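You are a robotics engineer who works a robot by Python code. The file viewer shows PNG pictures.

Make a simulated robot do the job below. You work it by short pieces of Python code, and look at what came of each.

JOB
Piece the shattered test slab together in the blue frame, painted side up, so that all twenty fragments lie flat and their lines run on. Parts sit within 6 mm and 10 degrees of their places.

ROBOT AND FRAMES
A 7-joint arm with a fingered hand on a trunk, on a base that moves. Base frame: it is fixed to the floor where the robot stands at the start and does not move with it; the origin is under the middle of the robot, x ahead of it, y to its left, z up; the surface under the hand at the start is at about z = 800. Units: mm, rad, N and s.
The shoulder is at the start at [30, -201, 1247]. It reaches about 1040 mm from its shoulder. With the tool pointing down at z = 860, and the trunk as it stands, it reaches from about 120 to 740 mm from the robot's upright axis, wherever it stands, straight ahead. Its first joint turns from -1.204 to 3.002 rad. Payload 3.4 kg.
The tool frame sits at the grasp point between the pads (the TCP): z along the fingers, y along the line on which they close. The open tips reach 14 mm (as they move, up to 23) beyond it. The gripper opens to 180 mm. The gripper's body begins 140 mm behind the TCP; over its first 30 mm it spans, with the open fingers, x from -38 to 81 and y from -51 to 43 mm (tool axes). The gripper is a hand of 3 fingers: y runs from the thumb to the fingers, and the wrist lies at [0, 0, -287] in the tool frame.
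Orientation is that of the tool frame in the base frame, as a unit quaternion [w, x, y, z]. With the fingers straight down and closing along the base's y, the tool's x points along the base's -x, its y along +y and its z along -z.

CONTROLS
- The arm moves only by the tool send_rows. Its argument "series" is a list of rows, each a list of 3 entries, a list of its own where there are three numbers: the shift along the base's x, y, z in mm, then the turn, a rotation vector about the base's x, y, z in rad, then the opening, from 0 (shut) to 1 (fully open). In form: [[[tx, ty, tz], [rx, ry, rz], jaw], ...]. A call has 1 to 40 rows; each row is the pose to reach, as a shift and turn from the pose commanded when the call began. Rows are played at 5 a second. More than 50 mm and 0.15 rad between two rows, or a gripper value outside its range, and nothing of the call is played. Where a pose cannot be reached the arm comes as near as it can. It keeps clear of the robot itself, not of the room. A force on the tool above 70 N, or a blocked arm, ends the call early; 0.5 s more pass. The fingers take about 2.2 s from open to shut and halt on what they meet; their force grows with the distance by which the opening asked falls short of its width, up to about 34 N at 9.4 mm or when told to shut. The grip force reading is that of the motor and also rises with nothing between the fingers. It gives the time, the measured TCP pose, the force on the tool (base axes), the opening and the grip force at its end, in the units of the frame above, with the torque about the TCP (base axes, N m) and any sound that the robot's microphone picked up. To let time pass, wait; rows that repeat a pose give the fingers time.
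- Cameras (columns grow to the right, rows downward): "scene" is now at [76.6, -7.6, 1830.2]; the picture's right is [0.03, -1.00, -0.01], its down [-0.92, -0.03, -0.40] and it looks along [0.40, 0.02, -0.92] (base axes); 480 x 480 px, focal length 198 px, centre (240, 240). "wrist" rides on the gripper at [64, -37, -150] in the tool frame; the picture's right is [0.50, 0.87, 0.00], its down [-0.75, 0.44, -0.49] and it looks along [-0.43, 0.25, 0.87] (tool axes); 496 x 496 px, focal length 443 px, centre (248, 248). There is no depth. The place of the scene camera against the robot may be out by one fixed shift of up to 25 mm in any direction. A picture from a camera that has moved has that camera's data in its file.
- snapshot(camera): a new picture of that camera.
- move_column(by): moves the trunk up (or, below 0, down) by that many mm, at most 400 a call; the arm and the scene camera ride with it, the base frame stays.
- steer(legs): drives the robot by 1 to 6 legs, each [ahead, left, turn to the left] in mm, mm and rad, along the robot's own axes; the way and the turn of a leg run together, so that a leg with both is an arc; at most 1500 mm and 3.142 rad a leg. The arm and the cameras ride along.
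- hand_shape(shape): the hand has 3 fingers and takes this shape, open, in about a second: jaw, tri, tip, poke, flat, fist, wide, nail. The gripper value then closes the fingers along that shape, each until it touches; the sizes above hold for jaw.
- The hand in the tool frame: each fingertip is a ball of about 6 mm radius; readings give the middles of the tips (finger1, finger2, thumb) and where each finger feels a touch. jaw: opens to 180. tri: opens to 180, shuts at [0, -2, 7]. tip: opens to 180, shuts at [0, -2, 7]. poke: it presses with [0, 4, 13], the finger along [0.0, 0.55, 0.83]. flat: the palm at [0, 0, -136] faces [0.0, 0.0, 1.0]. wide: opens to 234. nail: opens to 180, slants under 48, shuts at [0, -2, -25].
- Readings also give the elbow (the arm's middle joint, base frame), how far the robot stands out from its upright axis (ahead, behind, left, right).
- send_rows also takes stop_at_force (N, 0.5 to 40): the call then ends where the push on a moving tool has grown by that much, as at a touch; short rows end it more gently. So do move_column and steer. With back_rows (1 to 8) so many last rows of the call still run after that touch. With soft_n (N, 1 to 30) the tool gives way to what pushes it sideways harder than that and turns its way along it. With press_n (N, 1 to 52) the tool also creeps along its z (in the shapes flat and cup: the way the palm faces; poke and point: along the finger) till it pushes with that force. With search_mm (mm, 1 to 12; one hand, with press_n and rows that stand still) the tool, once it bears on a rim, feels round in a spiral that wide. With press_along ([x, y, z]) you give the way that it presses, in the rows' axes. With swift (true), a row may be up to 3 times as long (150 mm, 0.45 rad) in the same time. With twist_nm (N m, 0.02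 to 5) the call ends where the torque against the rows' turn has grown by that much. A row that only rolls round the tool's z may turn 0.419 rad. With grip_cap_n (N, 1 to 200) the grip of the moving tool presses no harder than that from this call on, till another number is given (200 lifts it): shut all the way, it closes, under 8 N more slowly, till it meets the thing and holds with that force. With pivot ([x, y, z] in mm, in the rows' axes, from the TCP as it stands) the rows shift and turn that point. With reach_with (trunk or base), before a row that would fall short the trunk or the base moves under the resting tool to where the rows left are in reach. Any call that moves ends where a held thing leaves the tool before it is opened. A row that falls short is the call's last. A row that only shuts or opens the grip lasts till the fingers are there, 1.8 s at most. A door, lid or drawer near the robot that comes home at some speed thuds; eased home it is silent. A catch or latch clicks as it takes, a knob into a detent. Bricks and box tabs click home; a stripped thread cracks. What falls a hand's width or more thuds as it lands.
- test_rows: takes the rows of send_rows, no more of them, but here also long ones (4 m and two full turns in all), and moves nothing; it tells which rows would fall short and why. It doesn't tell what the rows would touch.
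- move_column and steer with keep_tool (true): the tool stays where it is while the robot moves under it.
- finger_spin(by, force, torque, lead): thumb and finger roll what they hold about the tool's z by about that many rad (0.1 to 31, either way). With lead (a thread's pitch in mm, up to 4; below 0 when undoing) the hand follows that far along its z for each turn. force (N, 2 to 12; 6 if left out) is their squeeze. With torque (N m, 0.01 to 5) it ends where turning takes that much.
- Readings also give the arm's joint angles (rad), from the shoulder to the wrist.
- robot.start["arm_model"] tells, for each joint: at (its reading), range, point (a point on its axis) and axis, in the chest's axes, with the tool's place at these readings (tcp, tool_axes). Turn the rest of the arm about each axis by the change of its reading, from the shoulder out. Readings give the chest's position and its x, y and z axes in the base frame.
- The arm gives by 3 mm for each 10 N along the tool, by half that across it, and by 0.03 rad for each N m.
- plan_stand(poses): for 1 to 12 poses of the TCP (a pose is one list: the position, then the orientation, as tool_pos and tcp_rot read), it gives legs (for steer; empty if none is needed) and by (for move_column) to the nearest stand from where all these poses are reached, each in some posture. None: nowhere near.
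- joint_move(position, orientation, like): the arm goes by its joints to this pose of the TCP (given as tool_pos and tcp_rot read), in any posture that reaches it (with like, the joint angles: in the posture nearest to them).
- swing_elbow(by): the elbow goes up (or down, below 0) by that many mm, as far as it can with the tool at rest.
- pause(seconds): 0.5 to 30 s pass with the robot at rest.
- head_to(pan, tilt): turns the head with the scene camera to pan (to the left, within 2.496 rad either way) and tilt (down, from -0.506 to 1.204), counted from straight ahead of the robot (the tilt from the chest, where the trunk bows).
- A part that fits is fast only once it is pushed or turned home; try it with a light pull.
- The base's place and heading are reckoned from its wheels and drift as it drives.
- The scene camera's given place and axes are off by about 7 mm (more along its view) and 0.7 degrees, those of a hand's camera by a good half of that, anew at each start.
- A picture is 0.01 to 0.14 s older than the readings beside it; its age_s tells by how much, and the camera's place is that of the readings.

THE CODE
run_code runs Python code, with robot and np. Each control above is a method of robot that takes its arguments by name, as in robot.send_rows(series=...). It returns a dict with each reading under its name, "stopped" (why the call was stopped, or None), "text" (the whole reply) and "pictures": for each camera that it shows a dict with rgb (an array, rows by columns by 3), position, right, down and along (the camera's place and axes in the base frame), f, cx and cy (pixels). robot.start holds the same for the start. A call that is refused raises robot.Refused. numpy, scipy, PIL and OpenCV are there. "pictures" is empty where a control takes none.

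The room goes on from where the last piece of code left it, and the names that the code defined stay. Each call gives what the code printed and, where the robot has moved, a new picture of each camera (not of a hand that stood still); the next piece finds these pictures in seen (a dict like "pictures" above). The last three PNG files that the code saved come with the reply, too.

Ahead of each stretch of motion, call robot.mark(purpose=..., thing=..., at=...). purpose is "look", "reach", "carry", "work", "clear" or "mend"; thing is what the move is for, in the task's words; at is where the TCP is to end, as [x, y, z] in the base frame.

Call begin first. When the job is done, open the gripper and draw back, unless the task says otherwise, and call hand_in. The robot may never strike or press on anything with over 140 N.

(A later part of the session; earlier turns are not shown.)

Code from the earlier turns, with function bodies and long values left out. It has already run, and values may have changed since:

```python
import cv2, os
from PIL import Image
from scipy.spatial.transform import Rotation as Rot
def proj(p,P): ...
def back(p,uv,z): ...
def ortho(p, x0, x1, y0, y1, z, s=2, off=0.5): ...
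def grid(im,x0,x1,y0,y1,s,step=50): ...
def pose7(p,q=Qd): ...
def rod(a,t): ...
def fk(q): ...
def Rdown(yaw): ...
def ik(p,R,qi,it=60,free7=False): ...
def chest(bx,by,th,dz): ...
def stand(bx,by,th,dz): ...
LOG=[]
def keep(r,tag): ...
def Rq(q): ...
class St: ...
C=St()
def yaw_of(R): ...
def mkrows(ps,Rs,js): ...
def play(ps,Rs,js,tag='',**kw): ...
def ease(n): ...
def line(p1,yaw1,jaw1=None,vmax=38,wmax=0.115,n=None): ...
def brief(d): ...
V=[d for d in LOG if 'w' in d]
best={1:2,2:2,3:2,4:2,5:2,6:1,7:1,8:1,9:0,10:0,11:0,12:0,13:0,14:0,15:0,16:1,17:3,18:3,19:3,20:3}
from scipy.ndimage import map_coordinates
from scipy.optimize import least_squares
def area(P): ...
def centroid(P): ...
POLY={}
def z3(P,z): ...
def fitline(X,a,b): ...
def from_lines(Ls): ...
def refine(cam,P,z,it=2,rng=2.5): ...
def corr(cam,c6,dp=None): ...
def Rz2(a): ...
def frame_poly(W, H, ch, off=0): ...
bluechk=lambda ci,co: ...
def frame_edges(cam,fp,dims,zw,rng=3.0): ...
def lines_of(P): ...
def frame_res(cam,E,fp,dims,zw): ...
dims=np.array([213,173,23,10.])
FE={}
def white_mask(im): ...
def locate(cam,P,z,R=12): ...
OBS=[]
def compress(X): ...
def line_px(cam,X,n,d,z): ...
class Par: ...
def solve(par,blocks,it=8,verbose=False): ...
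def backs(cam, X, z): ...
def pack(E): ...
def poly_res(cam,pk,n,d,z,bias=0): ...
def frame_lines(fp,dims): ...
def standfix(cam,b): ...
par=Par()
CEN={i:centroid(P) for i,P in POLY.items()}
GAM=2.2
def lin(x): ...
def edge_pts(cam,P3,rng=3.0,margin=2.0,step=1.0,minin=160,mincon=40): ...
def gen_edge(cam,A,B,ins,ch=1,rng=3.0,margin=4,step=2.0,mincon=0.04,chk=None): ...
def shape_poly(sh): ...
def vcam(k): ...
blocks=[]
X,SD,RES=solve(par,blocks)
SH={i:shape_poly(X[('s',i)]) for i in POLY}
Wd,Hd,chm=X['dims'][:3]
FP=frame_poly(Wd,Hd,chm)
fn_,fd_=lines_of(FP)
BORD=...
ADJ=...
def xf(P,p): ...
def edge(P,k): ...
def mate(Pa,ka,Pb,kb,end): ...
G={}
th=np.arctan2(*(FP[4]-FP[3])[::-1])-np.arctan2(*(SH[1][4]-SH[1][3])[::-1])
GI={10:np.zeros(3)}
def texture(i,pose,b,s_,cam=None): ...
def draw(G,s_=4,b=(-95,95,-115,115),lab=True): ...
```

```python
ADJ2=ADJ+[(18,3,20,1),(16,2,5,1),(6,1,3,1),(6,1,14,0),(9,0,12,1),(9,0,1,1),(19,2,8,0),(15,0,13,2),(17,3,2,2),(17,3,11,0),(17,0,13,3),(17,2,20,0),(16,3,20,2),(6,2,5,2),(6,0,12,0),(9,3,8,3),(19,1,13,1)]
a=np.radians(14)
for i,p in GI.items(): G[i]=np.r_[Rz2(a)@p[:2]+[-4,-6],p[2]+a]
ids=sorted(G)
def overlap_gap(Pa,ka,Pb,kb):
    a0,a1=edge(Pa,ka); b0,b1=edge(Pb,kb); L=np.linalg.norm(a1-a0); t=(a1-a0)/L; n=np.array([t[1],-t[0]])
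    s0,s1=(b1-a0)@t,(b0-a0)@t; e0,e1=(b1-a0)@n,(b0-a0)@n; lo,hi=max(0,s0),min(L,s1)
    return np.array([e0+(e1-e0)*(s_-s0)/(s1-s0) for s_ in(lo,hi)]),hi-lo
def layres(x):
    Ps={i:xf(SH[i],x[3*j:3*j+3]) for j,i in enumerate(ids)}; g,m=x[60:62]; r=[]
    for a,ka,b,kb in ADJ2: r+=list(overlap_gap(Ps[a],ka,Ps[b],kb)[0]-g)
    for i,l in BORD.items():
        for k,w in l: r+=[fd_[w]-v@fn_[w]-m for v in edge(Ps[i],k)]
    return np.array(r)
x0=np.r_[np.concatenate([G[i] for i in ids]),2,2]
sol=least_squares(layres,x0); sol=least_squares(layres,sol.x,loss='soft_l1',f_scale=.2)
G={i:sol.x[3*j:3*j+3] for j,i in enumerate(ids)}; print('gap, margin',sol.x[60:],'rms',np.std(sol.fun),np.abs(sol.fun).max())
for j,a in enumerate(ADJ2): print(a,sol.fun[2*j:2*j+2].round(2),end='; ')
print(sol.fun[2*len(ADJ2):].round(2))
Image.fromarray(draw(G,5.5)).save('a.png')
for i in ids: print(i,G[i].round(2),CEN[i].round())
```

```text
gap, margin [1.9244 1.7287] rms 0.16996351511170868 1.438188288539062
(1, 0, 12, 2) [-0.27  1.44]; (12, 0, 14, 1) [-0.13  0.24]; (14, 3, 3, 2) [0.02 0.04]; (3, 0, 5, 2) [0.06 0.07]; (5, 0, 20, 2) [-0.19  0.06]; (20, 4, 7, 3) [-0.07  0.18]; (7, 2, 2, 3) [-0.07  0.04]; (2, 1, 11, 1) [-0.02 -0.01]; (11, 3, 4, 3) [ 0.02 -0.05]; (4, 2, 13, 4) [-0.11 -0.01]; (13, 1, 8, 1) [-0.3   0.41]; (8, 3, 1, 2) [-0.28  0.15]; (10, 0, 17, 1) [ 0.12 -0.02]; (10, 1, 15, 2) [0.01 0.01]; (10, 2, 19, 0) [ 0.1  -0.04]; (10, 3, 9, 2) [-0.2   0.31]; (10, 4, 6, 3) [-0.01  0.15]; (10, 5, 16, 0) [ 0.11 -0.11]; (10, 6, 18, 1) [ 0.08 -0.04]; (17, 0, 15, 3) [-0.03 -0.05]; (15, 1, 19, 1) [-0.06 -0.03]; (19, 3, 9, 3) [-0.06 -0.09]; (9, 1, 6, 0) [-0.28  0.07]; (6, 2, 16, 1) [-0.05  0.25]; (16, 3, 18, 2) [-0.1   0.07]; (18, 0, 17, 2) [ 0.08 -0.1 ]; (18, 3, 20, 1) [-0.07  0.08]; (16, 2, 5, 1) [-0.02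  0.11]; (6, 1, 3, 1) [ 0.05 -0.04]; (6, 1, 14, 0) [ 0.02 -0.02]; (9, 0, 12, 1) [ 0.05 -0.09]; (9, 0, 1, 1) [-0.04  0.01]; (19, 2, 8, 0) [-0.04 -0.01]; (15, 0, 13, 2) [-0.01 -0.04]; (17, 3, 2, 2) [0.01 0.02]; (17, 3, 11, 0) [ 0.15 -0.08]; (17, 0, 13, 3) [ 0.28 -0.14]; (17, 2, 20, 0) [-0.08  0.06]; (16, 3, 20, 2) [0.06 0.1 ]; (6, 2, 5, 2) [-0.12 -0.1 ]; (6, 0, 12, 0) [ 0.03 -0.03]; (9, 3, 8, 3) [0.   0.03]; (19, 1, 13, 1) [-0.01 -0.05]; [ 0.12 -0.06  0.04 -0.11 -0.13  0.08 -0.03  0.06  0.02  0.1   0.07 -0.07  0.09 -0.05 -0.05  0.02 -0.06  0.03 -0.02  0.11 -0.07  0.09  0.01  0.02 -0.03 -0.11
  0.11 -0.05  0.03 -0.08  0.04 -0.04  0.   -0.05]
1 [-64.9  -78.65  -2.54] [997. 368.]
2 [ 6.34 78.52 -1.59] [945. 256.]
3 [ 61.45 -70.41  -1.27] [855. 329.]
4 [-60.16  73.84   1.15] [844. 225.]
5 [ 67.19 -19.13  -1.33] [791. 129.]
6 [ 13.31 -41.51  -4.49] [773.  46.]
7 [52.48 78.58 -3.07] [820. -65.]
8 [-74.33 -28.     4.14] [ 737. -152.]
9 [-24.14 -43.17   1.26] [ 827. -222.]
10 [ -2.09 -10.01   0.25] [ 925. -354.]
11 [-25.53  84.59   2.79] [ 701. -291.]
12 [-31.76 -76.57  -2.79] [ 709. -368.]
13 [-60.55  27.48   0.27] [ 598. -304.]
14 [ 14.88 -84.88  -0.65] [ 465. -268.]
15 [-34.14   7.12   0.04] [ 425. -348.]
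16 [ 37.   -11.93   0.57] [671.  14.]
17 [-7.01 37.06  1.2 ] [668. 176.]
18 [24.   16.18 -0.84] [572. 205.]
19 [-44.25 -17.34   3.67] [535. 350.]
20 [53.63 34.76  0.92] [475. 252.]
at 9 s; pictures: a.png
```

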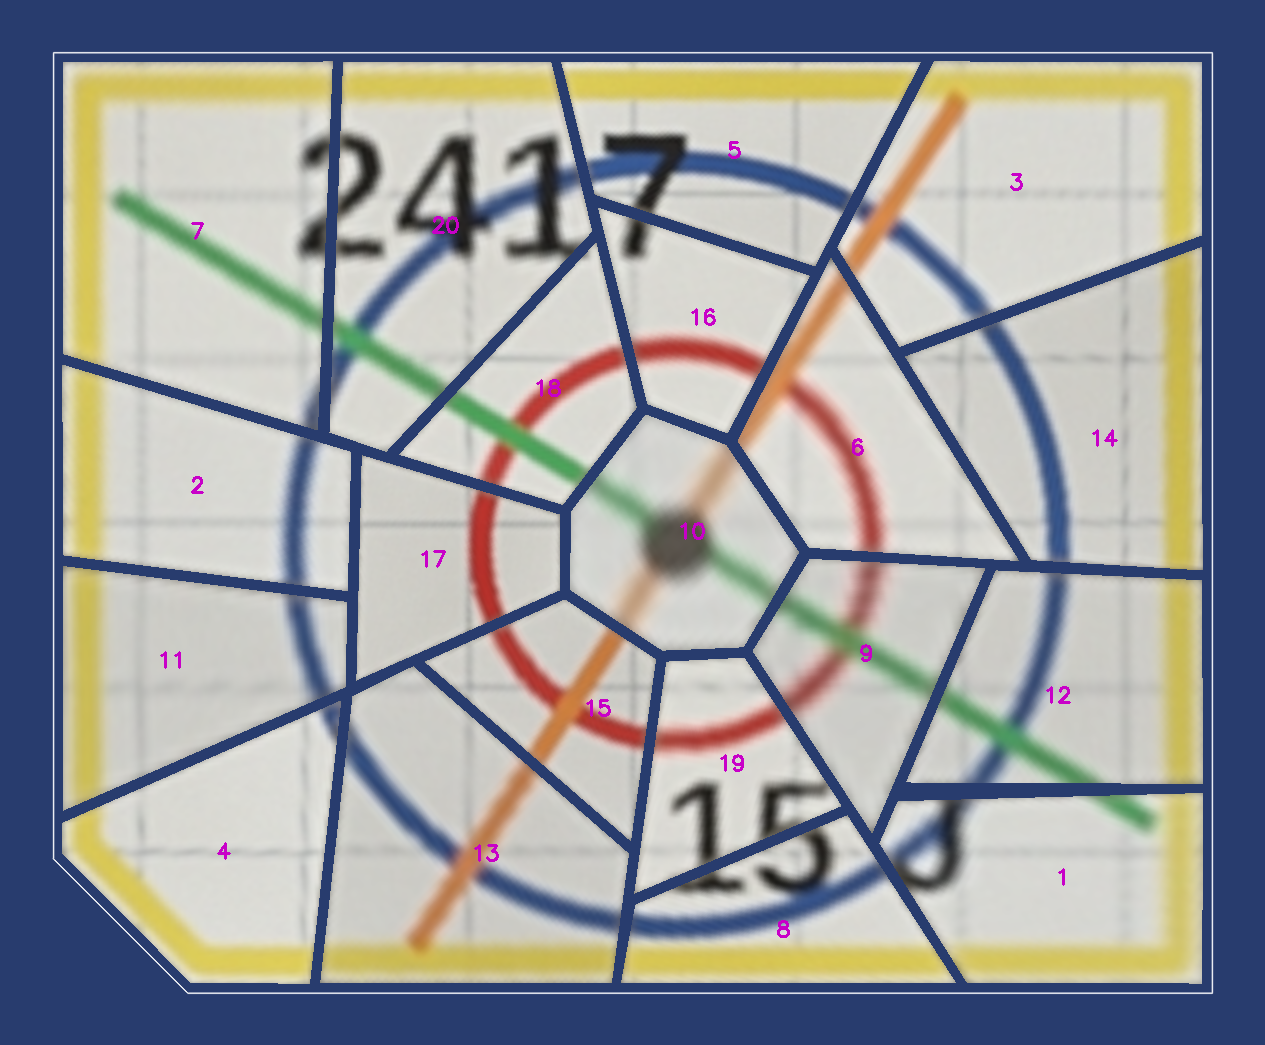

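```python
from scipy.optimize import linprog
def sdist(P,X):
    """signed distance of points X to convex polygon P, nearest point, edge index, distance of contact from the nearest vertex"""
    X=np.atleast_2d(X); Q=np.roll(P,-1,0); e=Q-P; L=np.linalg.norm(e,axis=1); t=e/L[:,None]
    s_=((X[:,None]-P)*t).sum(-1); sc=np.clip(s_,0,L); N=P+sc[...,None]*t; D=np.linalg.norm(X[:,None]-N,axis=-1); k=D.argmin(1); ar=np.arange(len(X))
    n,d=lines_of(P); ins=((X@n.T-d)<0).all(1)
    return D[ar,k]*np.where(ins,-1,1),N[ar,k],k,np.minimum(s_[ar,k],L[k]-s_[ar,k])
def tipdirs(yaw):
    # base-frame directions of finger1, finger2, thumb for the tool pointing down with this yaw
    a=yaw+np.radians([150,30,-90]); return np.c_[np.cos(a),np.sin(a)]
def grasp_at(P,yaw,x0=None):
    U=tipdirs(yaw)
    sol=least_squares(lambda x:sdist(P,x[:2]+x[2]*U)[0]-6,np.r_[centroid(P),25] if x0 is None else x0); x=sol.x
    B=x[:2]+x[2]*U; _,N,k,vm=sdist(P,B); nr=(N-B)/6; ang=np.degrees(np.arccos(np.clip(-(nr*U).sum(1),-1,1)))
    tg=np.c_[-nr[:,1],nr[:,0]]; cr=lambda a,b:a[:,0]*b[:,1]-a[:,1]*b[:,0]
    A=np.vstack([np.r_[nr[:,0],tg[:,0]],np.r_[nr[:,1],tg[:,1]],np.r_[cr(N-x[:2],nr),cr(N-x[:2],tg)]])
    # friction needed with equal radial pushes
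    Ar=np.hstack([np.diag(-(nr*U).sum(1)),np.diag(-(tg*U).sum(1))])
    f=np.linalg.lstsq(np.vstack([A*[[1],[1],[.05]]*100,Ar]),np.r_[0,0,0,1,1,1],rcond=None)[0]
    mu_eq=np.max(np.abs(f[3:])/np.maximum(f[:3],1e-3))
    mu=9
    for m in (0.02,.1,.2,.3,.4,.5,.6,.8):
        I=np.eye(3); r=linprog(np.zeros(6),A_ub=np.block([[-m*I,I],[-m*I,-I]]),b_ub=np.zeros(6),A_eq=A,b_eq=np.zeros(3),bounds=[(1,2.5)]*3+[(None,None)]*3)
        if r.status==0: mu=m;break
    w=np.linalg.solve(np.vstack([N.T,np.ones(3)]),np.r_[centroid(P),1])
    return dict(yaw=yaw,c=x[:2],r=x[2],B=B,k=k,vm=vm.min(),ang=ang.max(),mu=mu,mu_eq=mu_eq,w=w.min(),ok=np.abs(sol.fun).max()<.01)
GR={i:[grasp_at(SH[i],a) for a in np.radians(np.arange(0,120,3))] for i in ids}
def gcost(g): return g['mu']*2+g['mu_eq']+max(0,6-g['vm'])*.15+max(0,g['ang']-25)*.02+max(0,.15-g['w'])*3+(0 if g['ok'] else 9)
tiles=[]
for i in ids:
    gs=sorted(GR[i],key=gcost); g=gs[0]
    print(i,' | '.join('%d r%.0f e%s vm%.1f a%.0f mu%.2f/%.2f w%.2f'%(round(np.degrees(g['yaw'])),g['r'],''.join(map(str,g['k'])),g['vm'],g['ang'],g['mu'],g['mu_eq'],g['w']) for g in [gs[0]]+[h for h in gs if sorted(h['k'])!=sorted(gs[0]['k'])][:1]))
    im=np.zeros((300,300,3),'u1')+60; t,m=texture(i,np.zeros(3),(-50,50,-50,50),3); im[m]=t[m]
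    for b_ in g['B']: cv2.circle(im,(int((50-b_[1])*3),int((50-b_[0])*3)),18,(0,255,255),1,cv2.LINE_AA)
    cv2.putText(im,str(i),(5,25),0,0.9,(255,255,0),2); tiles.append(im)
Image.fromarray(np.vstack([np.hstack(tiles[k*5:k*5+5]) for k in range(4)])).save('a.png')
# vertical profiles on side faces
def vprof(cam,A,B,zs,ch=1):
    out=[]
    for z in zs:
        uv=proj(cam,z3(A+(B-A)*np.linspace(.3,.7,15)[:,None],z))-.5; out.append(map_coordinates(cam['rgb'][...,ch].astype(float),[uv[:,1],uv[:,0]],order=1).mean())
    return np.array(out)
zs=np.arange(826,794,-1.)
print(zs.astype(int))
for k,i,e in ((0,9,0),(1,6,1),(0,11,1),(2,2,0),(3,20,3)):
    A,B=edge(SH[i]+CEN[i],e); print(i,vprof(vcam(k),A,B,zs).astype(int))
Fw=xf(FP,X['fp'])
print('wall',vprof(vcam(0),Fw[0],Fw[0]*.4+Fw[1]*.6,zs).astype(int))
print('wall',vprof(vcam(3),Fw[3],Fw[3]*.7+Fw[4]*.3,zs).astype(int))
cam=vcam(3); print('column',back(cam,[[315,338],[402,294]],X['zt'][0]-18))
for uv in ([[330,390],[425,345]],[[352,470],[462,450]]):
    for u_ in uv:
        p=back(cam,u_,700)[:2]; d_=p-cam['position'][:2]; d_/=np.linalg.norm(d_); print('axis offset',np.cross(d_,np.array([151.6,243.6])-cam['position'][:2]))
```

```text
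1 27 r26 e043 vm10.1 a30 mu0.20/0.59 w0.22 | 90 r27 e203 vm9.9 a35 mu0.30/0.65 w0.21
2 21 r24 e031 vm17.3 a27 mu0.20/0.49 w0.13 | 81 r24 e132 vm12.5 a37 mu0.30/0.72 w0.10
3 12 r30 e042 vm13.1 a30 mu0.10/0.57 w0.26 | 99 r34 e203 vm-2.3 a24 mu0.10/0.43 w0.12
4 45 r25 e203 vm8.8 a6 mu0.02/0.11 w0.27 | 78 r28 e213 vm2.7 a30 mu0.40/0.69 w0.31
5 63 r24 e132 vm16.5 a25 mu0.10/0.46 w0.20 | 9 r26 e031 vm10.5 a41 mu0.40/0.81 w0.15
6 48 r24 e102 vm6.1 a4 mu0.02/0.07 w0.24 | 18 r25 e132 vm3.9 a32 mu0.40/0.72 w0.24
7 24 r34 e031 vm8.9 a30 mu0.20/0.57 w0.32 | 84 r35 e132 vm12.7 a32 mu0.30/0.61 w0.31
8 18 r21 e032 vm17.3 a22 mu0.10/0.38 w0.12 | 72 r21 e102 vm5.9 a44 mu0.50/0.90 w-0.10
9 21 r22 e031 vm6.9 a6 mu0.02/0.11 w0.23 | 51 r24 e032 vm0.2 a30 mu0.30/0.65 w0.26
10 15 r25 e264 vm1.3 a7 mu0.02/0.12 w0.28 | 60 r26 e305 vm1.3 a15 mu0.10/0.28 w0.30
11 27 r23 e132 vm21.4 a16 mu0.02/0.28 w0.21 | 87 r27 e103 vm7.6 a47 mu0.50/1.06 w0.16
12 96 r29 e102 vm7.3 a31 mu0.30/0.57 w0.28 | 63 r29 e132 vm1.3 a23 mu0.10/0.42 w0.20
13 27 r28 e042 vm19.6 a13 mu0.10/0.22 w0.31 | 90 r39 e103 vm-4.5 a10 mu0.10/0.20 w0.30
14 24 r28 e032 vm9.3 a15 mu0.02/0.26 w0.29 | 57 r32 e132 vm1.8 a29 mu0.30/0.63 w0.25
15 111 r21 e103 vm5.0 a5 mu0.10/0.09 w0.24 | 81 r22 e102 vm1.9 a29 mu0.30/0.62 w0.29
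16 48 r20 e132 vm10.1 a12 mu0.10/0.20 w0.28 | 99 r28 e203 vm-6.0 a22 mu0.10/0.41 w0.21
17 114 r20 e203 vm14.7 a11 mu0.02/0.18 w0.32 | 51 r30 e102 vm-4.2 a10 mu0.10/0.18 w0.26
18 63 r21 e032 vm3.0 a2 mu0.02/0.04 w0.23 | 33 r22 e031 vm4.9 a32 mu0.40/0.74 w0.25
19 75 r20 e132 vm11.5 a12 mu0.10/0.20 w0.29 | 21 r30 e021 vm-5.1 a14 mu0.10/0.26 w0.25
20 21 r29 e143 vm8.2 a16 mu0.02/0.30 w0.12 | 111 r31 e214 vm6.1 a33 mu0.10/0.68 w0.18
[826 825 824 823 822 821 820 819 818 817 816 815 814 813 812 811 810 809 808 807 806 805 804 803 802 801 800 799 798 797 796 795]
9 [195 196 198 193 172 132  86  51  38  37  36  35  34  33  33  32  32  31  30  28  28  33  46  59  68  72  74  76  78  81  83  85]
6 [217 219 219 211 188 147 100  57  34  27  27  27  26  25  24  23  22  22  21  20  21  26  34  43  51  55  58  60  63  65  68  70]
11 [203 204 205 199 178 137  89  48  30  27  27  26  25  25  24  23  22  21  20  19  20  26  37  49  57  61  63  65  68  70  73  76]
2 [200 206 211 207 185 145  98  57  34  27  27  27  27  27  26  26  26  26  24  23  23  27  35  45  52  56  58  61  63  65  68  71]
20 [201 206 211 207 187 149 106  69  50  45  45  45  43  41  39  38  36  35  34  32  33  38  48  60  69  74  77  79  81  83  86  88]
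wall [160 161 161 162 163 164 161 153 138 115  87  60  38  25  25  33  44  54  63  68  71  74  76  79  83  87  92  96 100 103 106 108]
wall [131 132 132 132 133 134 135 131 117  91  63  45  40  39  39  41  45  50  52  54  56  59  62  65  68  70  73  74  76  77  78  79]
column [[366.745  223.1661 803.6007]
 [360.2944 127.1704 803.6007]]
axis offset 69.37302811272025
axis offset -81.94856357579708
axis offset 62.582658066620866
axis offset -66.40769653032699
at 9 s; pictures: a.png
```

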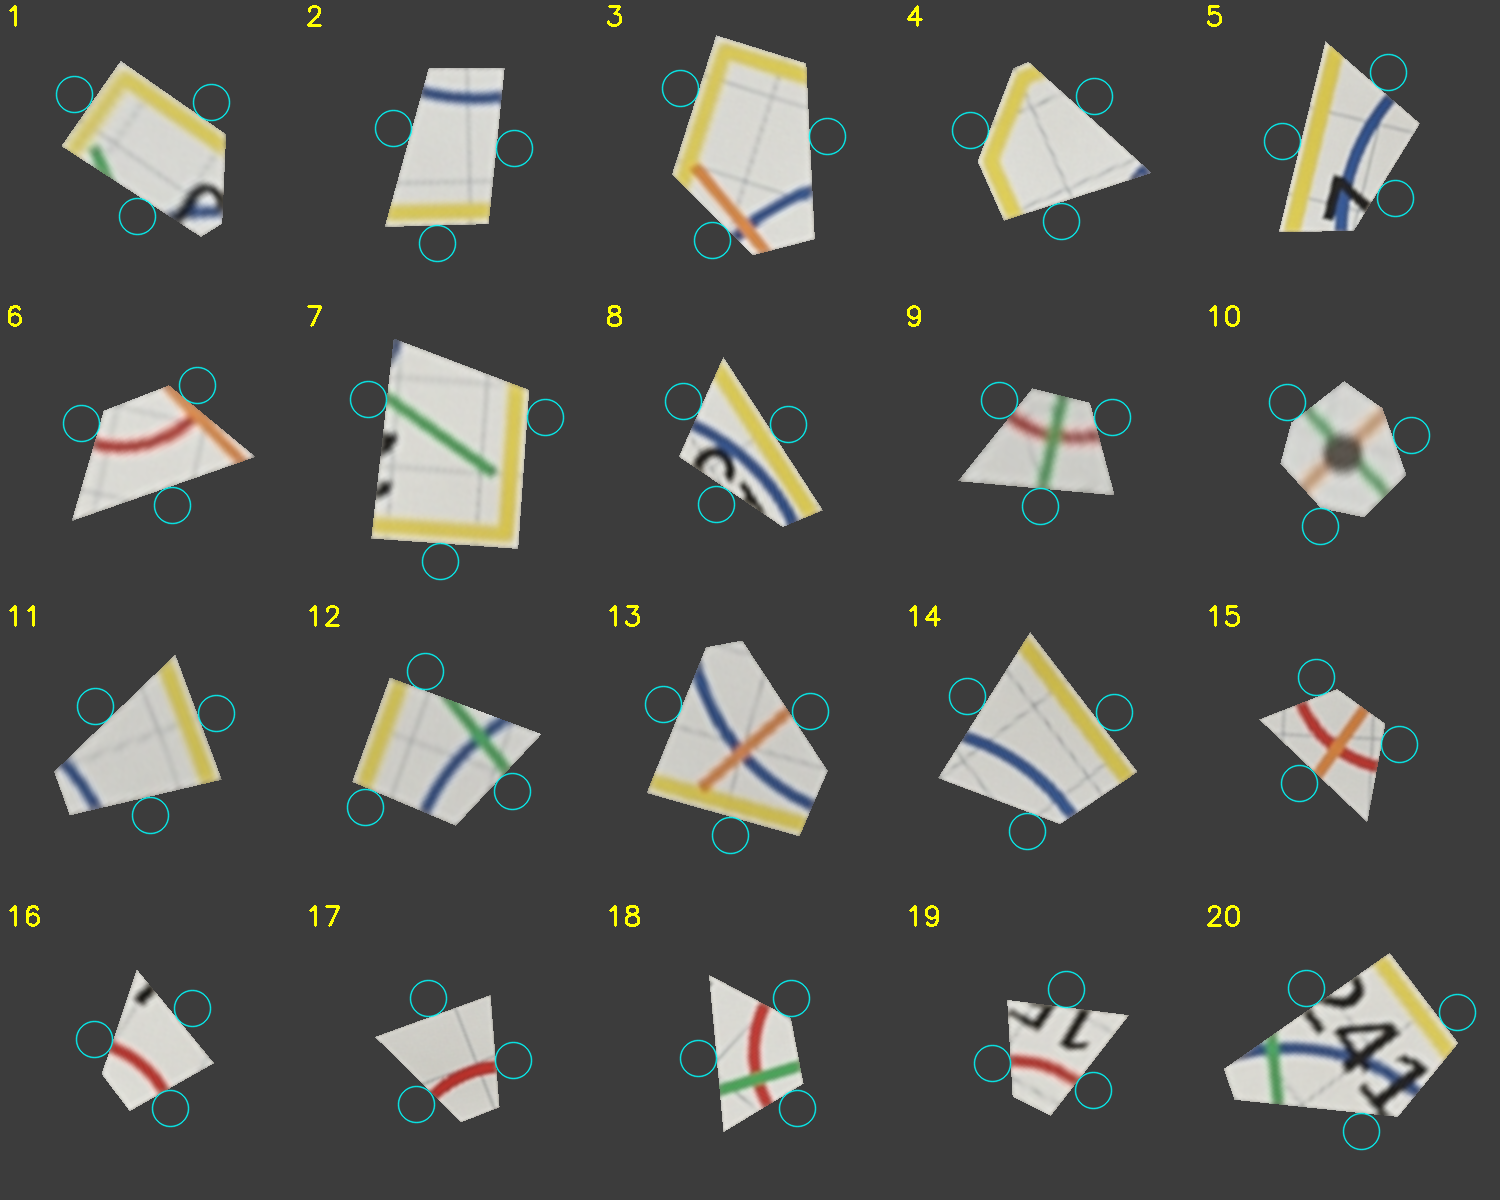

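```python
GB={i:sorted(GR[i],key=gcost)[0] for i in ids}
def shot(d,cam='wrist'):
    r=robot.snapshot(camera=cam); d['w']=r['pictures']['wrist']; return d
def save(d,name='a.png',f=2): Image.fromarray(cv2.resize(d['w']['rgb'],None,fx=f,fy=f,interpolation=cv2.INTER_CUBIC)).save(name)
g=GB[20]; yaw=g['yaw']+2*np.pi/3; tgt=np.r_[CEN[20]+g['c'],875]
L=line(tgt,yaw,0.45,vmax=25)
print(robot.test_rows(series=mkrows(*L))['text'])
robot.mark(purpose='reach',thing='fragment 20',at=[float(x) for x in tgt])
d=play(*L,tag='pre20'); C.yaw=yaw; brief(d); print(tgt,d['fingertips']); shot(d); save(d)
```

```text
every row is in reach
fingertips at the last pose, as now bent (base frame): [[510.0, 155.0, 869.0], [381.0, 259.0, 869.0], [536.0, 319.0, 869.0]]
pre20 stop None pos [475.1, 243.8, 875.7] rot [-0.001, 0.942, -0.334, -0.001] F [0.0, 0.2, 0.4] gap 78.0 gf 0.0 q [1.293, 0.48, -1.484, 2.112, -1.84, 1.66, 0.712] elb [515.9, -108.8, 1138.5] t 11.7
[476.7778 243.443  875.    ] [[37.9, 22.1, 6.9], [-38.9, 23.2, 6.8], [0.8, -46.1, 6.9]]
at 12 s; pictures: scene, wrist, a.png
```

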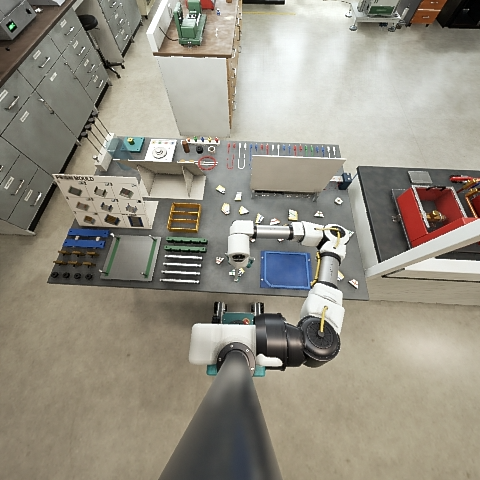

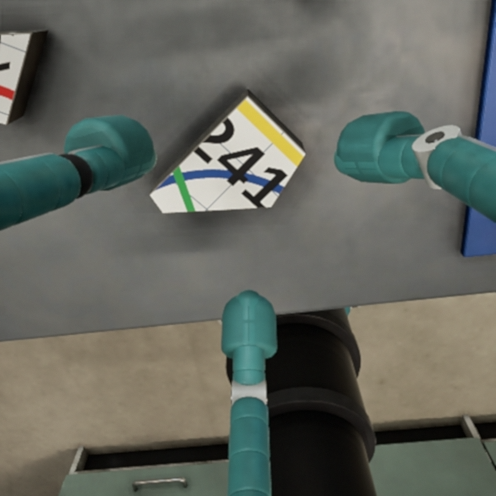

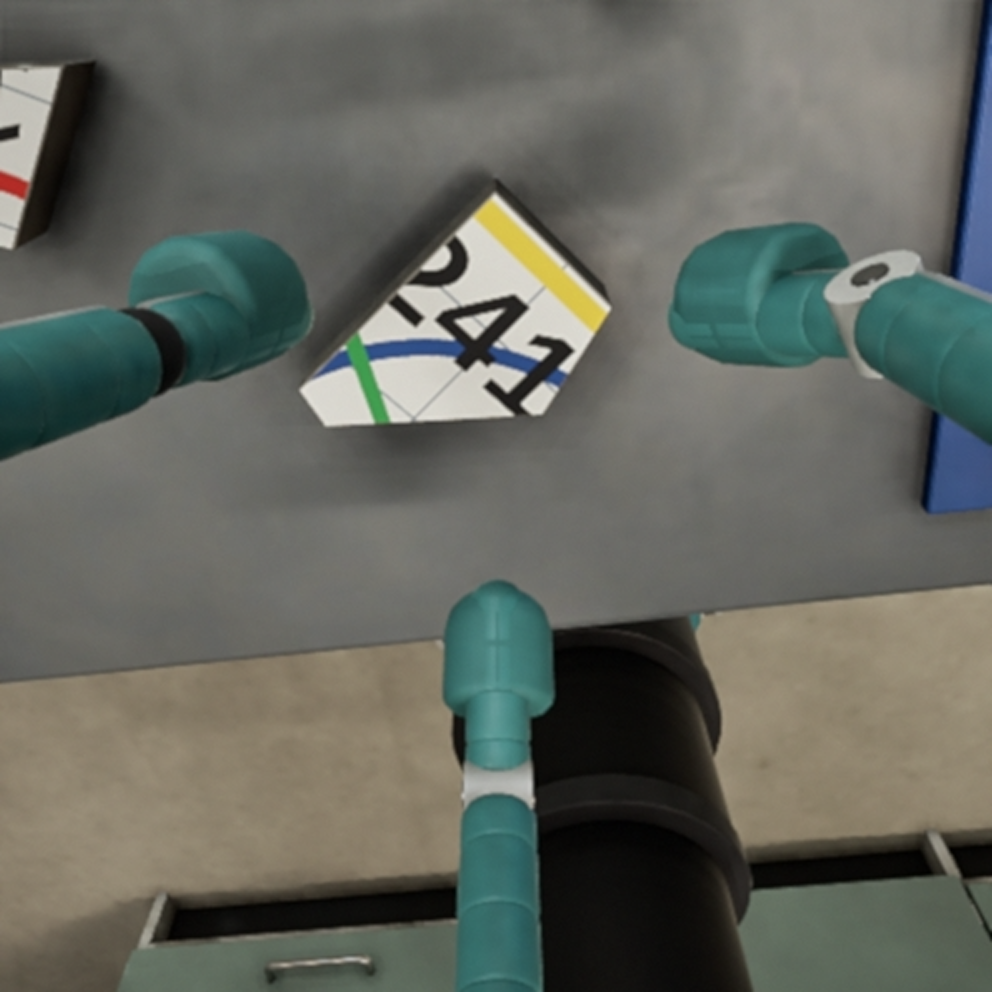

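```python
# nominal mount from readings
def camR(cam):
    Rc=np.c_[cam['right'],cam['down'],cam['along']]; u,_,vt=np.linalg.svd(Rc); return u@vt
Ms=[];
for v in [x for x in LOG if 'w' in x]:
    Rt=Rq(v['tcp_rot']); Ms.append(np.r_[Rt.T@(v['w']['position']-v['tool_pos']),Rot.from_matrix(Rt.T@camR(v['w'])).as_rotvec()])
print(np.array(Ms)); 
Ms=np.median(Ms,0); MP=Ms[:3]; MR=Rot.from_rotvec(Ms[3:]).as_matrix()
def tool_of(cam):
    Rt=camR(cam)@MR.T; return cam['position']-Rt@MP,Rt
VIEWS=[dict(w=v['w'],stand=0 if k==0 else 1,tag=v['tag']) for k,v in enumerate(V)]
PO=[(k,i,'t',pack(edge_pts(vcam(k),z3(SH[i]+CEN[i],X['zt'][0]),rng=2))) for k,i,_ in OBS]
FO=[(k,pack(frame_edges(vcam(k),X['fp'],X['dims'],X['zw'][0],2))) for k in FE]
def fit_pose(cam,P,pose,z,bias=0.2,rngs=(6,3,2)):
    n0,d0=lines_of(P); pose=np.array(pose,float); p0=pose.copy()
    for rng in rngs:
        E=edge_pts(cam,z3(xf(P,pose),z),rng=rng); pk=pack(E)
        if len(pk[1])<4: return None,None,None
        def f(x):
            n=n0@Rz2(x[2]).T; return np.r_[poly_res(cam,pk,n,d0+n@x[:2],z,bias),(x-p0)/[3,3,.1]]
        sol=least_squares(f,pose,loss='soft_l1',f_scale=3); pose=sol.x
    return pose,pk,sol.fun[:-3]/pk[2]
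def runBA(extra=None):
    par=Par(); par.add('c',X['c'],[3,3,3,.005,.005,.005],0); par.add('zt',X['zt'],10); par.add('zw',X['zw'],10); par.add('fp',X['fp']); par.add('dims',X['dims'])
    par.add('bias',X['bias'],.15,0.15); par.add('biasf',X['biasf'],.15,0.1); par.add('zp',X.get('zp',827.5),3)
    for st in sorted({v['stand'] for v in VIEWS}): par.add('b%d'%st,X.get('b%d'%st,np.zeros(3)),1e-4 if st==1 else [8,8,.02],0)
    for k in range(len(VIEWS)): par.add(('v',k),X.get(('v',k),np.zeros(6)),[.25,.25,.25,.0007,.0007,.0007],0)
    for i in ids:
        sh=X[('s',i)]; m=len(sh)//2; par.add(('s',i),sh,np.r_[[.05]*m,[3]*m])
    bl=[]
    for k,i,st,pk in PO:
        key=('p',i,st)
        if key not in par.ix: par.add(key,X.get(key,np.r_[CEN[i],0]),[.001,.001,1e-5] if st=='t' else [10,10,.2],np.r_[CEN[i],0] if st=='t' else None)
        def fn(c,v,b,sh,p,z,bias,k=k,pk=pk):
            m=len(sh)//2; n=np.c_[np.cos(sh[:m]+p[2]),np.sin(sh[:m]+p[2])]
            return poly_res(standfix(corr(VIEWS[k]['w'],c,v),b),pk,n,sh[m:]+n@p[:2],z[0],bias[0])
        bl.append((['c',('v',k),'b%d'%VIEWS[k]['stand'],('s',i),key,'zt' if st[0]=='t' else 'zp','bias'],fn))
    for k,pk in FO:
        def fn(c,v,b,fp,dm,zw,bias,k=k,pk=pk): return poly_res(standfix(corr(VIEWS[k]['w'],c,v),b),pk,*frame_lines(fp,dm),zw[0],bias[0])
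        bl.append((['c',('v',k),'b%d'%VIEWS[k]['stand'],'fp','dims','zw','biasf'],fn))
    if extra: extra(par,bl)
    Xn,SDn,RES=solve(par,bl); X.update(Xn); SD.update(SDn)
    for i in ids: SH[i]=shape_poly(X[('s',i)])
    for k in ['c','zt','zw','zp','fp','dims','bias','biasf']: print(k,X[k],'+-',SD[k])
    return RES
TEX={i:vcam(best[i]) for i in ids}
def cc(d): return corr(d['w'],X['c'])
def addview(d,stand=1):
    VIEWS.append(dict(w=d['w'],stand=stand,tag=d['tag'])); return len(VIEWS)-1
k=addview(d)
pose,pk,res=fit_pose(cc(d),SH[20],np.r_[CEN[20],0],X['zt'][0]); print(pose-np.r_[CEN[20],0],res.round(2)); PO.append((k,20,'t',pk))
pose,pk,res=fit_pose(cc(d),SH[19],np.r_[CEN[19],0],X['zt'][0]); print(pose-np.r_[CEN[19],0],res.round(2)); PO.append((k,19,'t',pk))
RES=runBA(); print([round(float(np.sqrt(np.mean(r**2))),1) for r in RES]); print([X[('v',k)] for k in range(len(VIEWS))])
def overlay(d,polys=(),f=2.5,name='a.png',tips=True):
    cam=cc(d); im=cv2.resize(d['w']['rgb'],None,fx=f,fy=f,interpolation=cv2.INTER_CUBIC); tp,Rt=tool_of(d['w'])
    if tips:
        for t in d['fingertips']:
            P=tp+Rt@np.array(t); uv=proj(cam,P)*f-.5; rr=6*cam['f']/((P-cam['position'])@cam['along'])*f
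            cv2.circle(im,tuple((uv*16).astype(int).tolist()),int(rr*16),(255,255,0),1,cv2.LINE_AA,4)
    for P in polys:
        if ((P-cam['position'])@cam['along']).min()>20: cv2.polylines(im,[((proj(cam,P)*f-.5)*16).astype('i4')],True,(255,0,255),1,cv2.LINE_AA,4)
    if name: Image.fromarray(im).save(name)
    return im
overlay(d,[z3(SH[20]+CEN[20],X['zt'][0])]);
```

```text
[[  63.5     -37.4    -149.6      -0.4658   -0.2685    1.0236]
 [  63.6562  -35.8546 -149.8446   -0.4667   -0.2699    1.0229]
 [  64.2536  -36.6564 -150.145    -0.4655   -0.2697    1.0229]
 [  62.3423  -36.0143 -149.9222   -0.4637   -0.2672    1.0203]
 [  63.2072  -37.984  -150.2158   -0.4657   -0.2708    1.0211]]
[ 0.9682  0.648  -0.0003] [-0.08 -0.41 -0.03 -0.21  0.04 -0.22 -0.1  -0.14 -0.16 -0.04]
[0.7968 0.587  0.0001] [-0.01  0.01  0.06 -0.06]
c [ 1.6255  1.3092  0.9435 -0.003  -0.0039  0.0063] +- [0.3548 1.3782 2.4074 0.0008 0.001  0.001 ]
zt [822.0412] +- [2.7739]
zw [817.9937] +- [2.7745]
zp [827.5] +- [3.]
fp [493.9503  -4.4936  -0.0339] +- [0.1967 0.1969 0.001 ]
dims [210.8309 170.9969  24.4346   8.9781] +- [0.2743 0.2614 0.1512 0.1426]
bias [0.2847] +- [0.0393]
biasf [0.1759] +- [0.0842]
[0.3, 0.0, 0.0, 0.0, 0.0, 0.0, 0.0, 0.0, 0.6, 0.5, 0.2, 0.4, 0.2, 0.3, 0.2, 0.0, 0.1, 0.3, 0.3, 0.0, 0.1, 0.2, 0.1, 0.1, 0.2, 0.0, 0.1, 0.4, 0.2, 0.3, 0.5, 0.6, 0.6]
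[array([ 0.0005,  0.0031,  0.0598,  0.0004, -0.0003,  0.    ]), array([-0.0949, -0.0745, -0.2026, -0.0006,  0.0002,  0.001 ]), array([ 0.0335,  0.0821, -0.129 ,  0.0001,  0.0002, -0.    ]), array([ 0.2107,  0.12  ,  0.1087,  0.0002, -0.0004, -0.0011]), array([-0.1789, -0.1725,  0.1625, -0.0003,  0.0004, -0.    ])]
at 12 s; pictures: a.png
```

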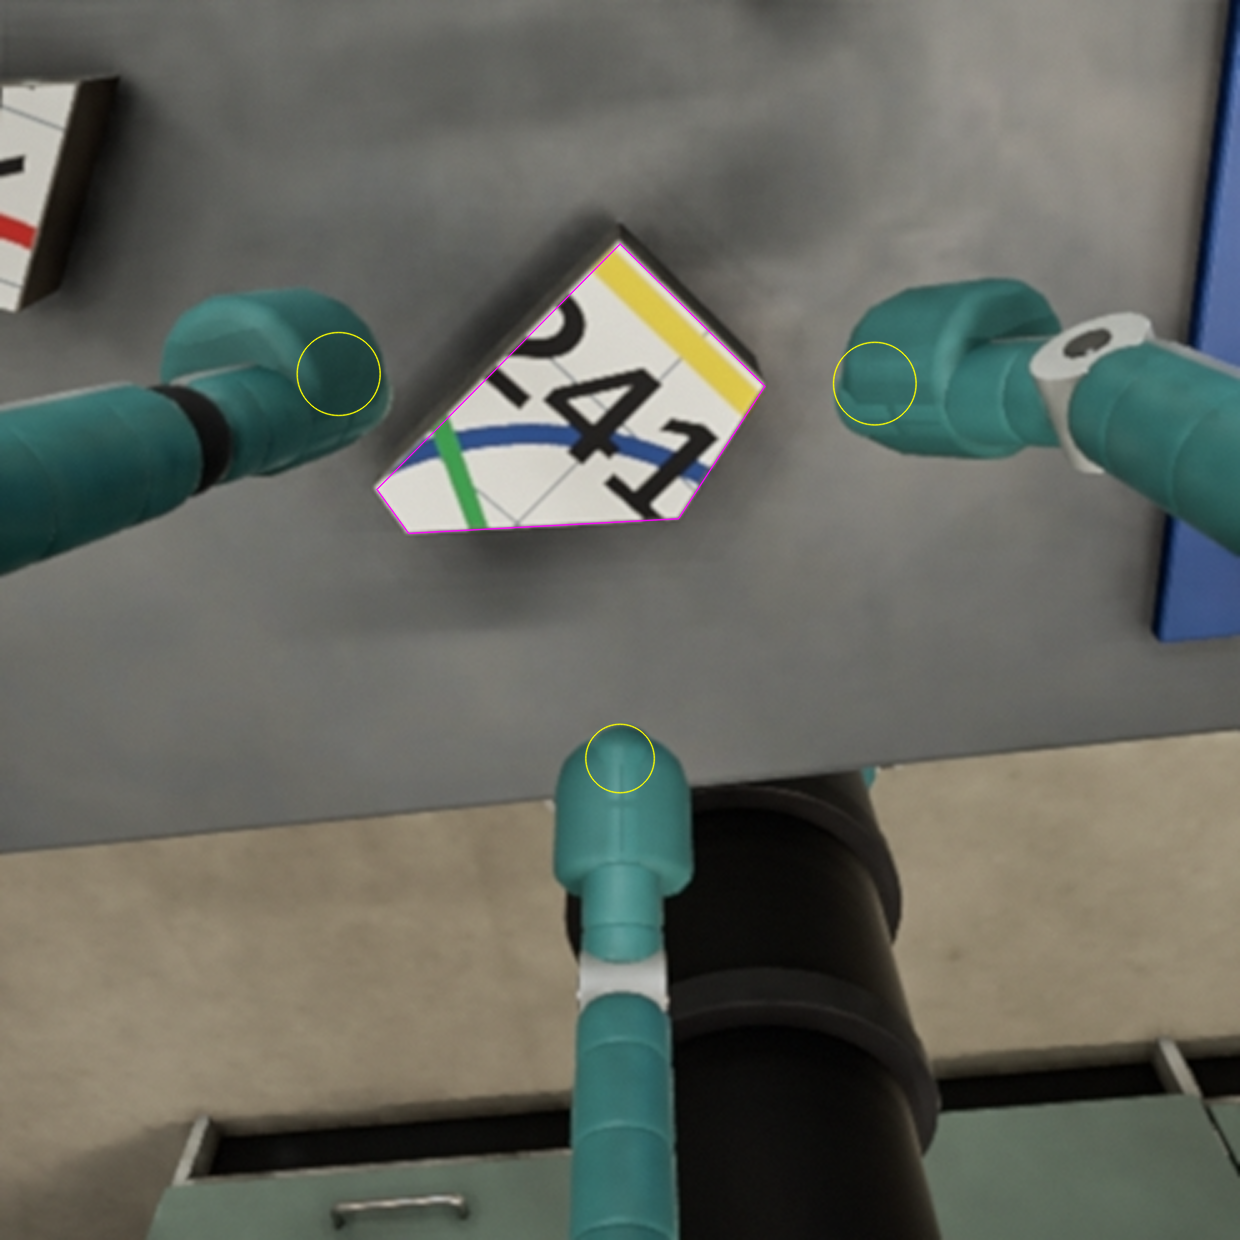

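```python
MP=np.array([63.6,-36.7,-149.95])
# nominal mount: 60 deg about z, tilt 29.45 deg
for v in [x for x in LOG if 'w' in x]:
    tp,Rt=tool_of(v['w']); print(v['tag'],tp.round(2),v['tool_pos'],Rt[:,2].round(4),round(yaw_of(Rt),4),round(yaw_of(Rq(v['tcp_rot'])),4))
def wrap(a): return (a+np.pi)%(2*np.pi)-np.pi
def meas(d):
    tp,Rt=tool_of(d['w']); return tp,C.yaw+wrap(yaw_of(Rt)-C.yaw)
def goto_rows(d,p,yaw,prof,jaws):
    """rows from the present command so that the measured pose ends at p, yaw; prof: (xy share, z share) per row"""
    tp,ym=meas(d); dp=np.array(p)-tp; dy=yaw-ym
    return [C.p+dp*np.array([a,a,b]) for a,b in prof],[Rdown(C.yaw+dy*a) for a,b in prof],list(jaws),C.yaw+dy
def jaw_for(r): return (2*(r-6)+2)/180
g=grasp_at(SH[20],GB[20]['yaw']); print(g)
tgt=np.r_[CEN[20]+g['c'],X['zt'][0]+3.0]; yaw=g['yaw']+2*np.pi/3
j=jaw_for(g['r']+7)
ps,Rs,js,ny=goto_rows(d,tgt,yaw,[(.6,.25),(1,.6),(1,.88),(1,1),(1,1),(1,1)],[.43,j,j,j,j,0])
robot.mark(purpose='reach',thing='fragment 20',at=[float(x) for x in tgt])
d=play(ps,Rs,js,tag='grip20',grip_cap_n=8); C.yaw=ny; shot(d); print(d['text']); print(tgt,yaw,meas(d))
pose,pk,res=fit_pose(cc(d),SH[20],np.r_[CEN[20],0],X['zt'][0]); print(pose-np.r_[CEN[20],0],res.round(2))
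overlay(d,[z3(xf(SH[20],pose),X['zt'][0])]);
```

```text
start [ 419.76 -315.12 1035.31] [419.8, -314.5, 1035.7] [-0.001   0.0007 -1.    ] -0.0004 -0.0
drive1p [ 568.63  -69.45 1035.96] [568.6, -70.4, 1036.0] [-0.0014  0.0027 -1.    ] -0.004 -0.004
look2 [ 771.33  167.01 1001.78] [772.0, 167.0, 1001.6] [-0.0021  0.0018 -1.    ] -0.004 -0.004
look3 [ 588.96  132.75 1001.47] [589.9, 132.3, 1001.7] [ 0.0042  0.0013 -1.    ] 1.9508 1.9478
pre20 [475.53 245.15 876.01] [475.1, 243.8, 875.7] [-0.0016  0.004  -1.    ] 2.4615 2.4601
{'yaw': np.float64(0.3665191429188092), 'c': array([ 2.2908, -8.049 ]), 'r': np.float64(29.310882706097086), 'B': array([[-26.6593,  -3.4638],
       [ 20.7367,  14.7298],
       [ 12.7948, -35.4131]]), 'k': array([1, 4, 3]), 'vm': np.float64(8.198798966663057), 'ang': np.float64(16.17828386673726), 'mu': 0.02, 'mu_eq': np.float64(0.2952184193435446), 'w': np.float64(0.11424660790665603), 'ok': np.True_}
clock: 16.0
tool_pos: [476.6, 243.4, 825.4]
tcp_rot: [-0.001, 0.942, -0.335, -0.001]
force: [-0.6, -1.1, 0.2]
mean force: [0.03, 0.13, 0.04]
moment: [0.01, -0.01, -0.01]
finger_gap: 0.1
grip_force: 8.4
shape: jaw
fingertips: [[4.2, 1.6, 7.2], [-3.8, 2.1, 7.9], [-0.4, -5.1, 7.2]]
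joint angles: [1.223, 0.49, -1.543, 2.07, -1.941, 1.595, 0.675]
elbow: [508.2, -111.2, 1113.9]
joints allow a turn about the tool's z of: [2.618, -3.665]
trunk travel left (down, up): [-354.0, 188.0]
robot x, y, heading: [151.6, 243.7, -0.006]
stands out: [458.0, 268.0, 256.0, 421.0]
chest position: [164.4, 241.8, 1246.9]
chest axes: [[0.9993, -0.0046, -0.037], [0.0047, 1.0, 0.003], [0.037, -0.0031, 0.9993]]
head pan, tilt: [0.03, 1.159]
[477.134  243.883  825.0412] 2.4609142453120043 (array([476.5444, 243.1682, 824.6295]), np.float64(2.4619609148722184))
Traceback (most recent call last):
  File "code18", line 20, in <module>
    pose,pk,res=fit_pose(cc(d),SH[20],np.r_[CEN[20],0],X['zt'][0]); print(pose-np.r_[CEN[20],0],res.round(2))
                                                                          ~~~~^~~~~~~~~~~~~~~~~
TypeError: unsupported operand type(s) for -: 'NoneType' and 'float'
at 16 s; pictures: scene, wrist
```

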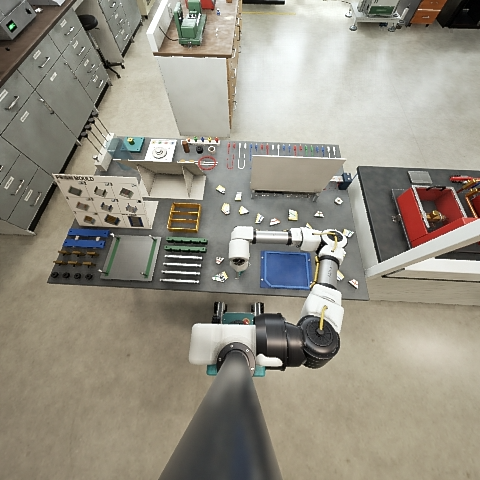

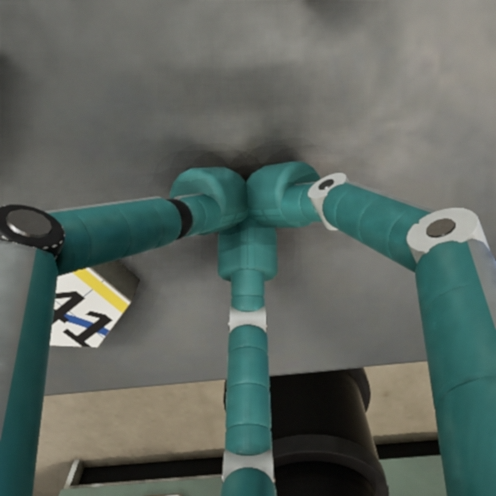

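```python
cam=cc(d); print(back(cam,[[131,303],[97,347],[89,268]],X['zt'][0]), SH[20]+CEN[20])
A=back(cam,[[97,347],[131,303],[89,268]],X['zt'][0])[:,:2]; B=SH[20][[2,3,4]]
def rigid(B,A):
    b,a=B-B.mean(0),A-A.mean(0); th=np.arctan2((b[:,0]*a[:,1]-b[:,1]*a[:,0]).sum(),(a*b).sum()); return np.r_[A.mean(0)-Rz2(th)@B.mean(0),th]
p=rigid(B,A); pose,pk,res=fit_pose(cam,SH[20],p,X['zt'][0]); print(p,pose,res)
POSE={i:np.r_[CEN[i],0] for i in ids}; POSE[20]=pose
overlay(d,[z3(xf(SH[20],pose),X['zt'][0])]);
dfail=d
robot.mark(purpose='mend',thing='table height, after fragment 20 slipped',at=[477,243,815])
ps=[C.p-[0,0,k*1.0] for k in range(2,17)]
d=play(ps,[C.R]*len(ps),[0]*len(ps),tag='touch',stop_at_force=2); shot(d); print(d['text']); print(meas(d))
```

```text
[[443.0136 298.3067 822.0412]
 [421.5162 320.8461 822.0412]
 [462.8339 310.0142 822.0412]] [[468.9138 294.4403]
 [458.5634 290.684 ]
 [452.9519 236.1966]
 [477.4798 216.345 ]
 [507.4741 239.094 ]]
[442.9186 331.5641  -0.2268] [444.8738 334.1081  -0.1179] [-0.1887 -0.3556  0.2225  0.0007 -0.0881 -0.1557]
clock: 18.9
tool_pos: [476.4, 242.8, 814.9]
tcp_rot: [-0.001, 0.942, -0.335, -0.001]
force: [0.2, -0.9, 1.3]
moment: [-0.02, 0.0, -0.04]
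finger_gap: 0.1
grip_force: 7.8
shape: jaw
fingertips: [[4.2, 1.6, 7.2], [-3.8, 2.1, 7.9], [-0.4, -5.3, 6.9]]
joint angles: [1.21, 0.49, -1.553, 2.058, -1.96, 1.583, 0.668]
elbow: [504.8, -111.1, 1112.2]
joints allow a turn about the tool's z of: [2.618, -3.84]
trunk travel left (down, up): [-354.0, 188.0]
robot x, y, heading: [151.6, 243.7, -0.006]
stands out: [457.0, 268.0, 256.0, 420.0]
chest position: [164.3, 241.8, 1246.9]
chest axes: [[0.9993, -0.0046, -0.0369], [0.0047, 1.0, 0.003], [0.0369, -0.0032, 0.9993]]
head pan, tilt: [0.03, 1.159]
stopped in row 12: the force on the tool changed by as much as was asked; the commanded pose now lies on the row's line, as far along as the tool got
(array([477.1696, 243.6656, 815.8355]), np.float64(2.459249250842004))
at 19 s; pictures: scene, wrist, a.png
```

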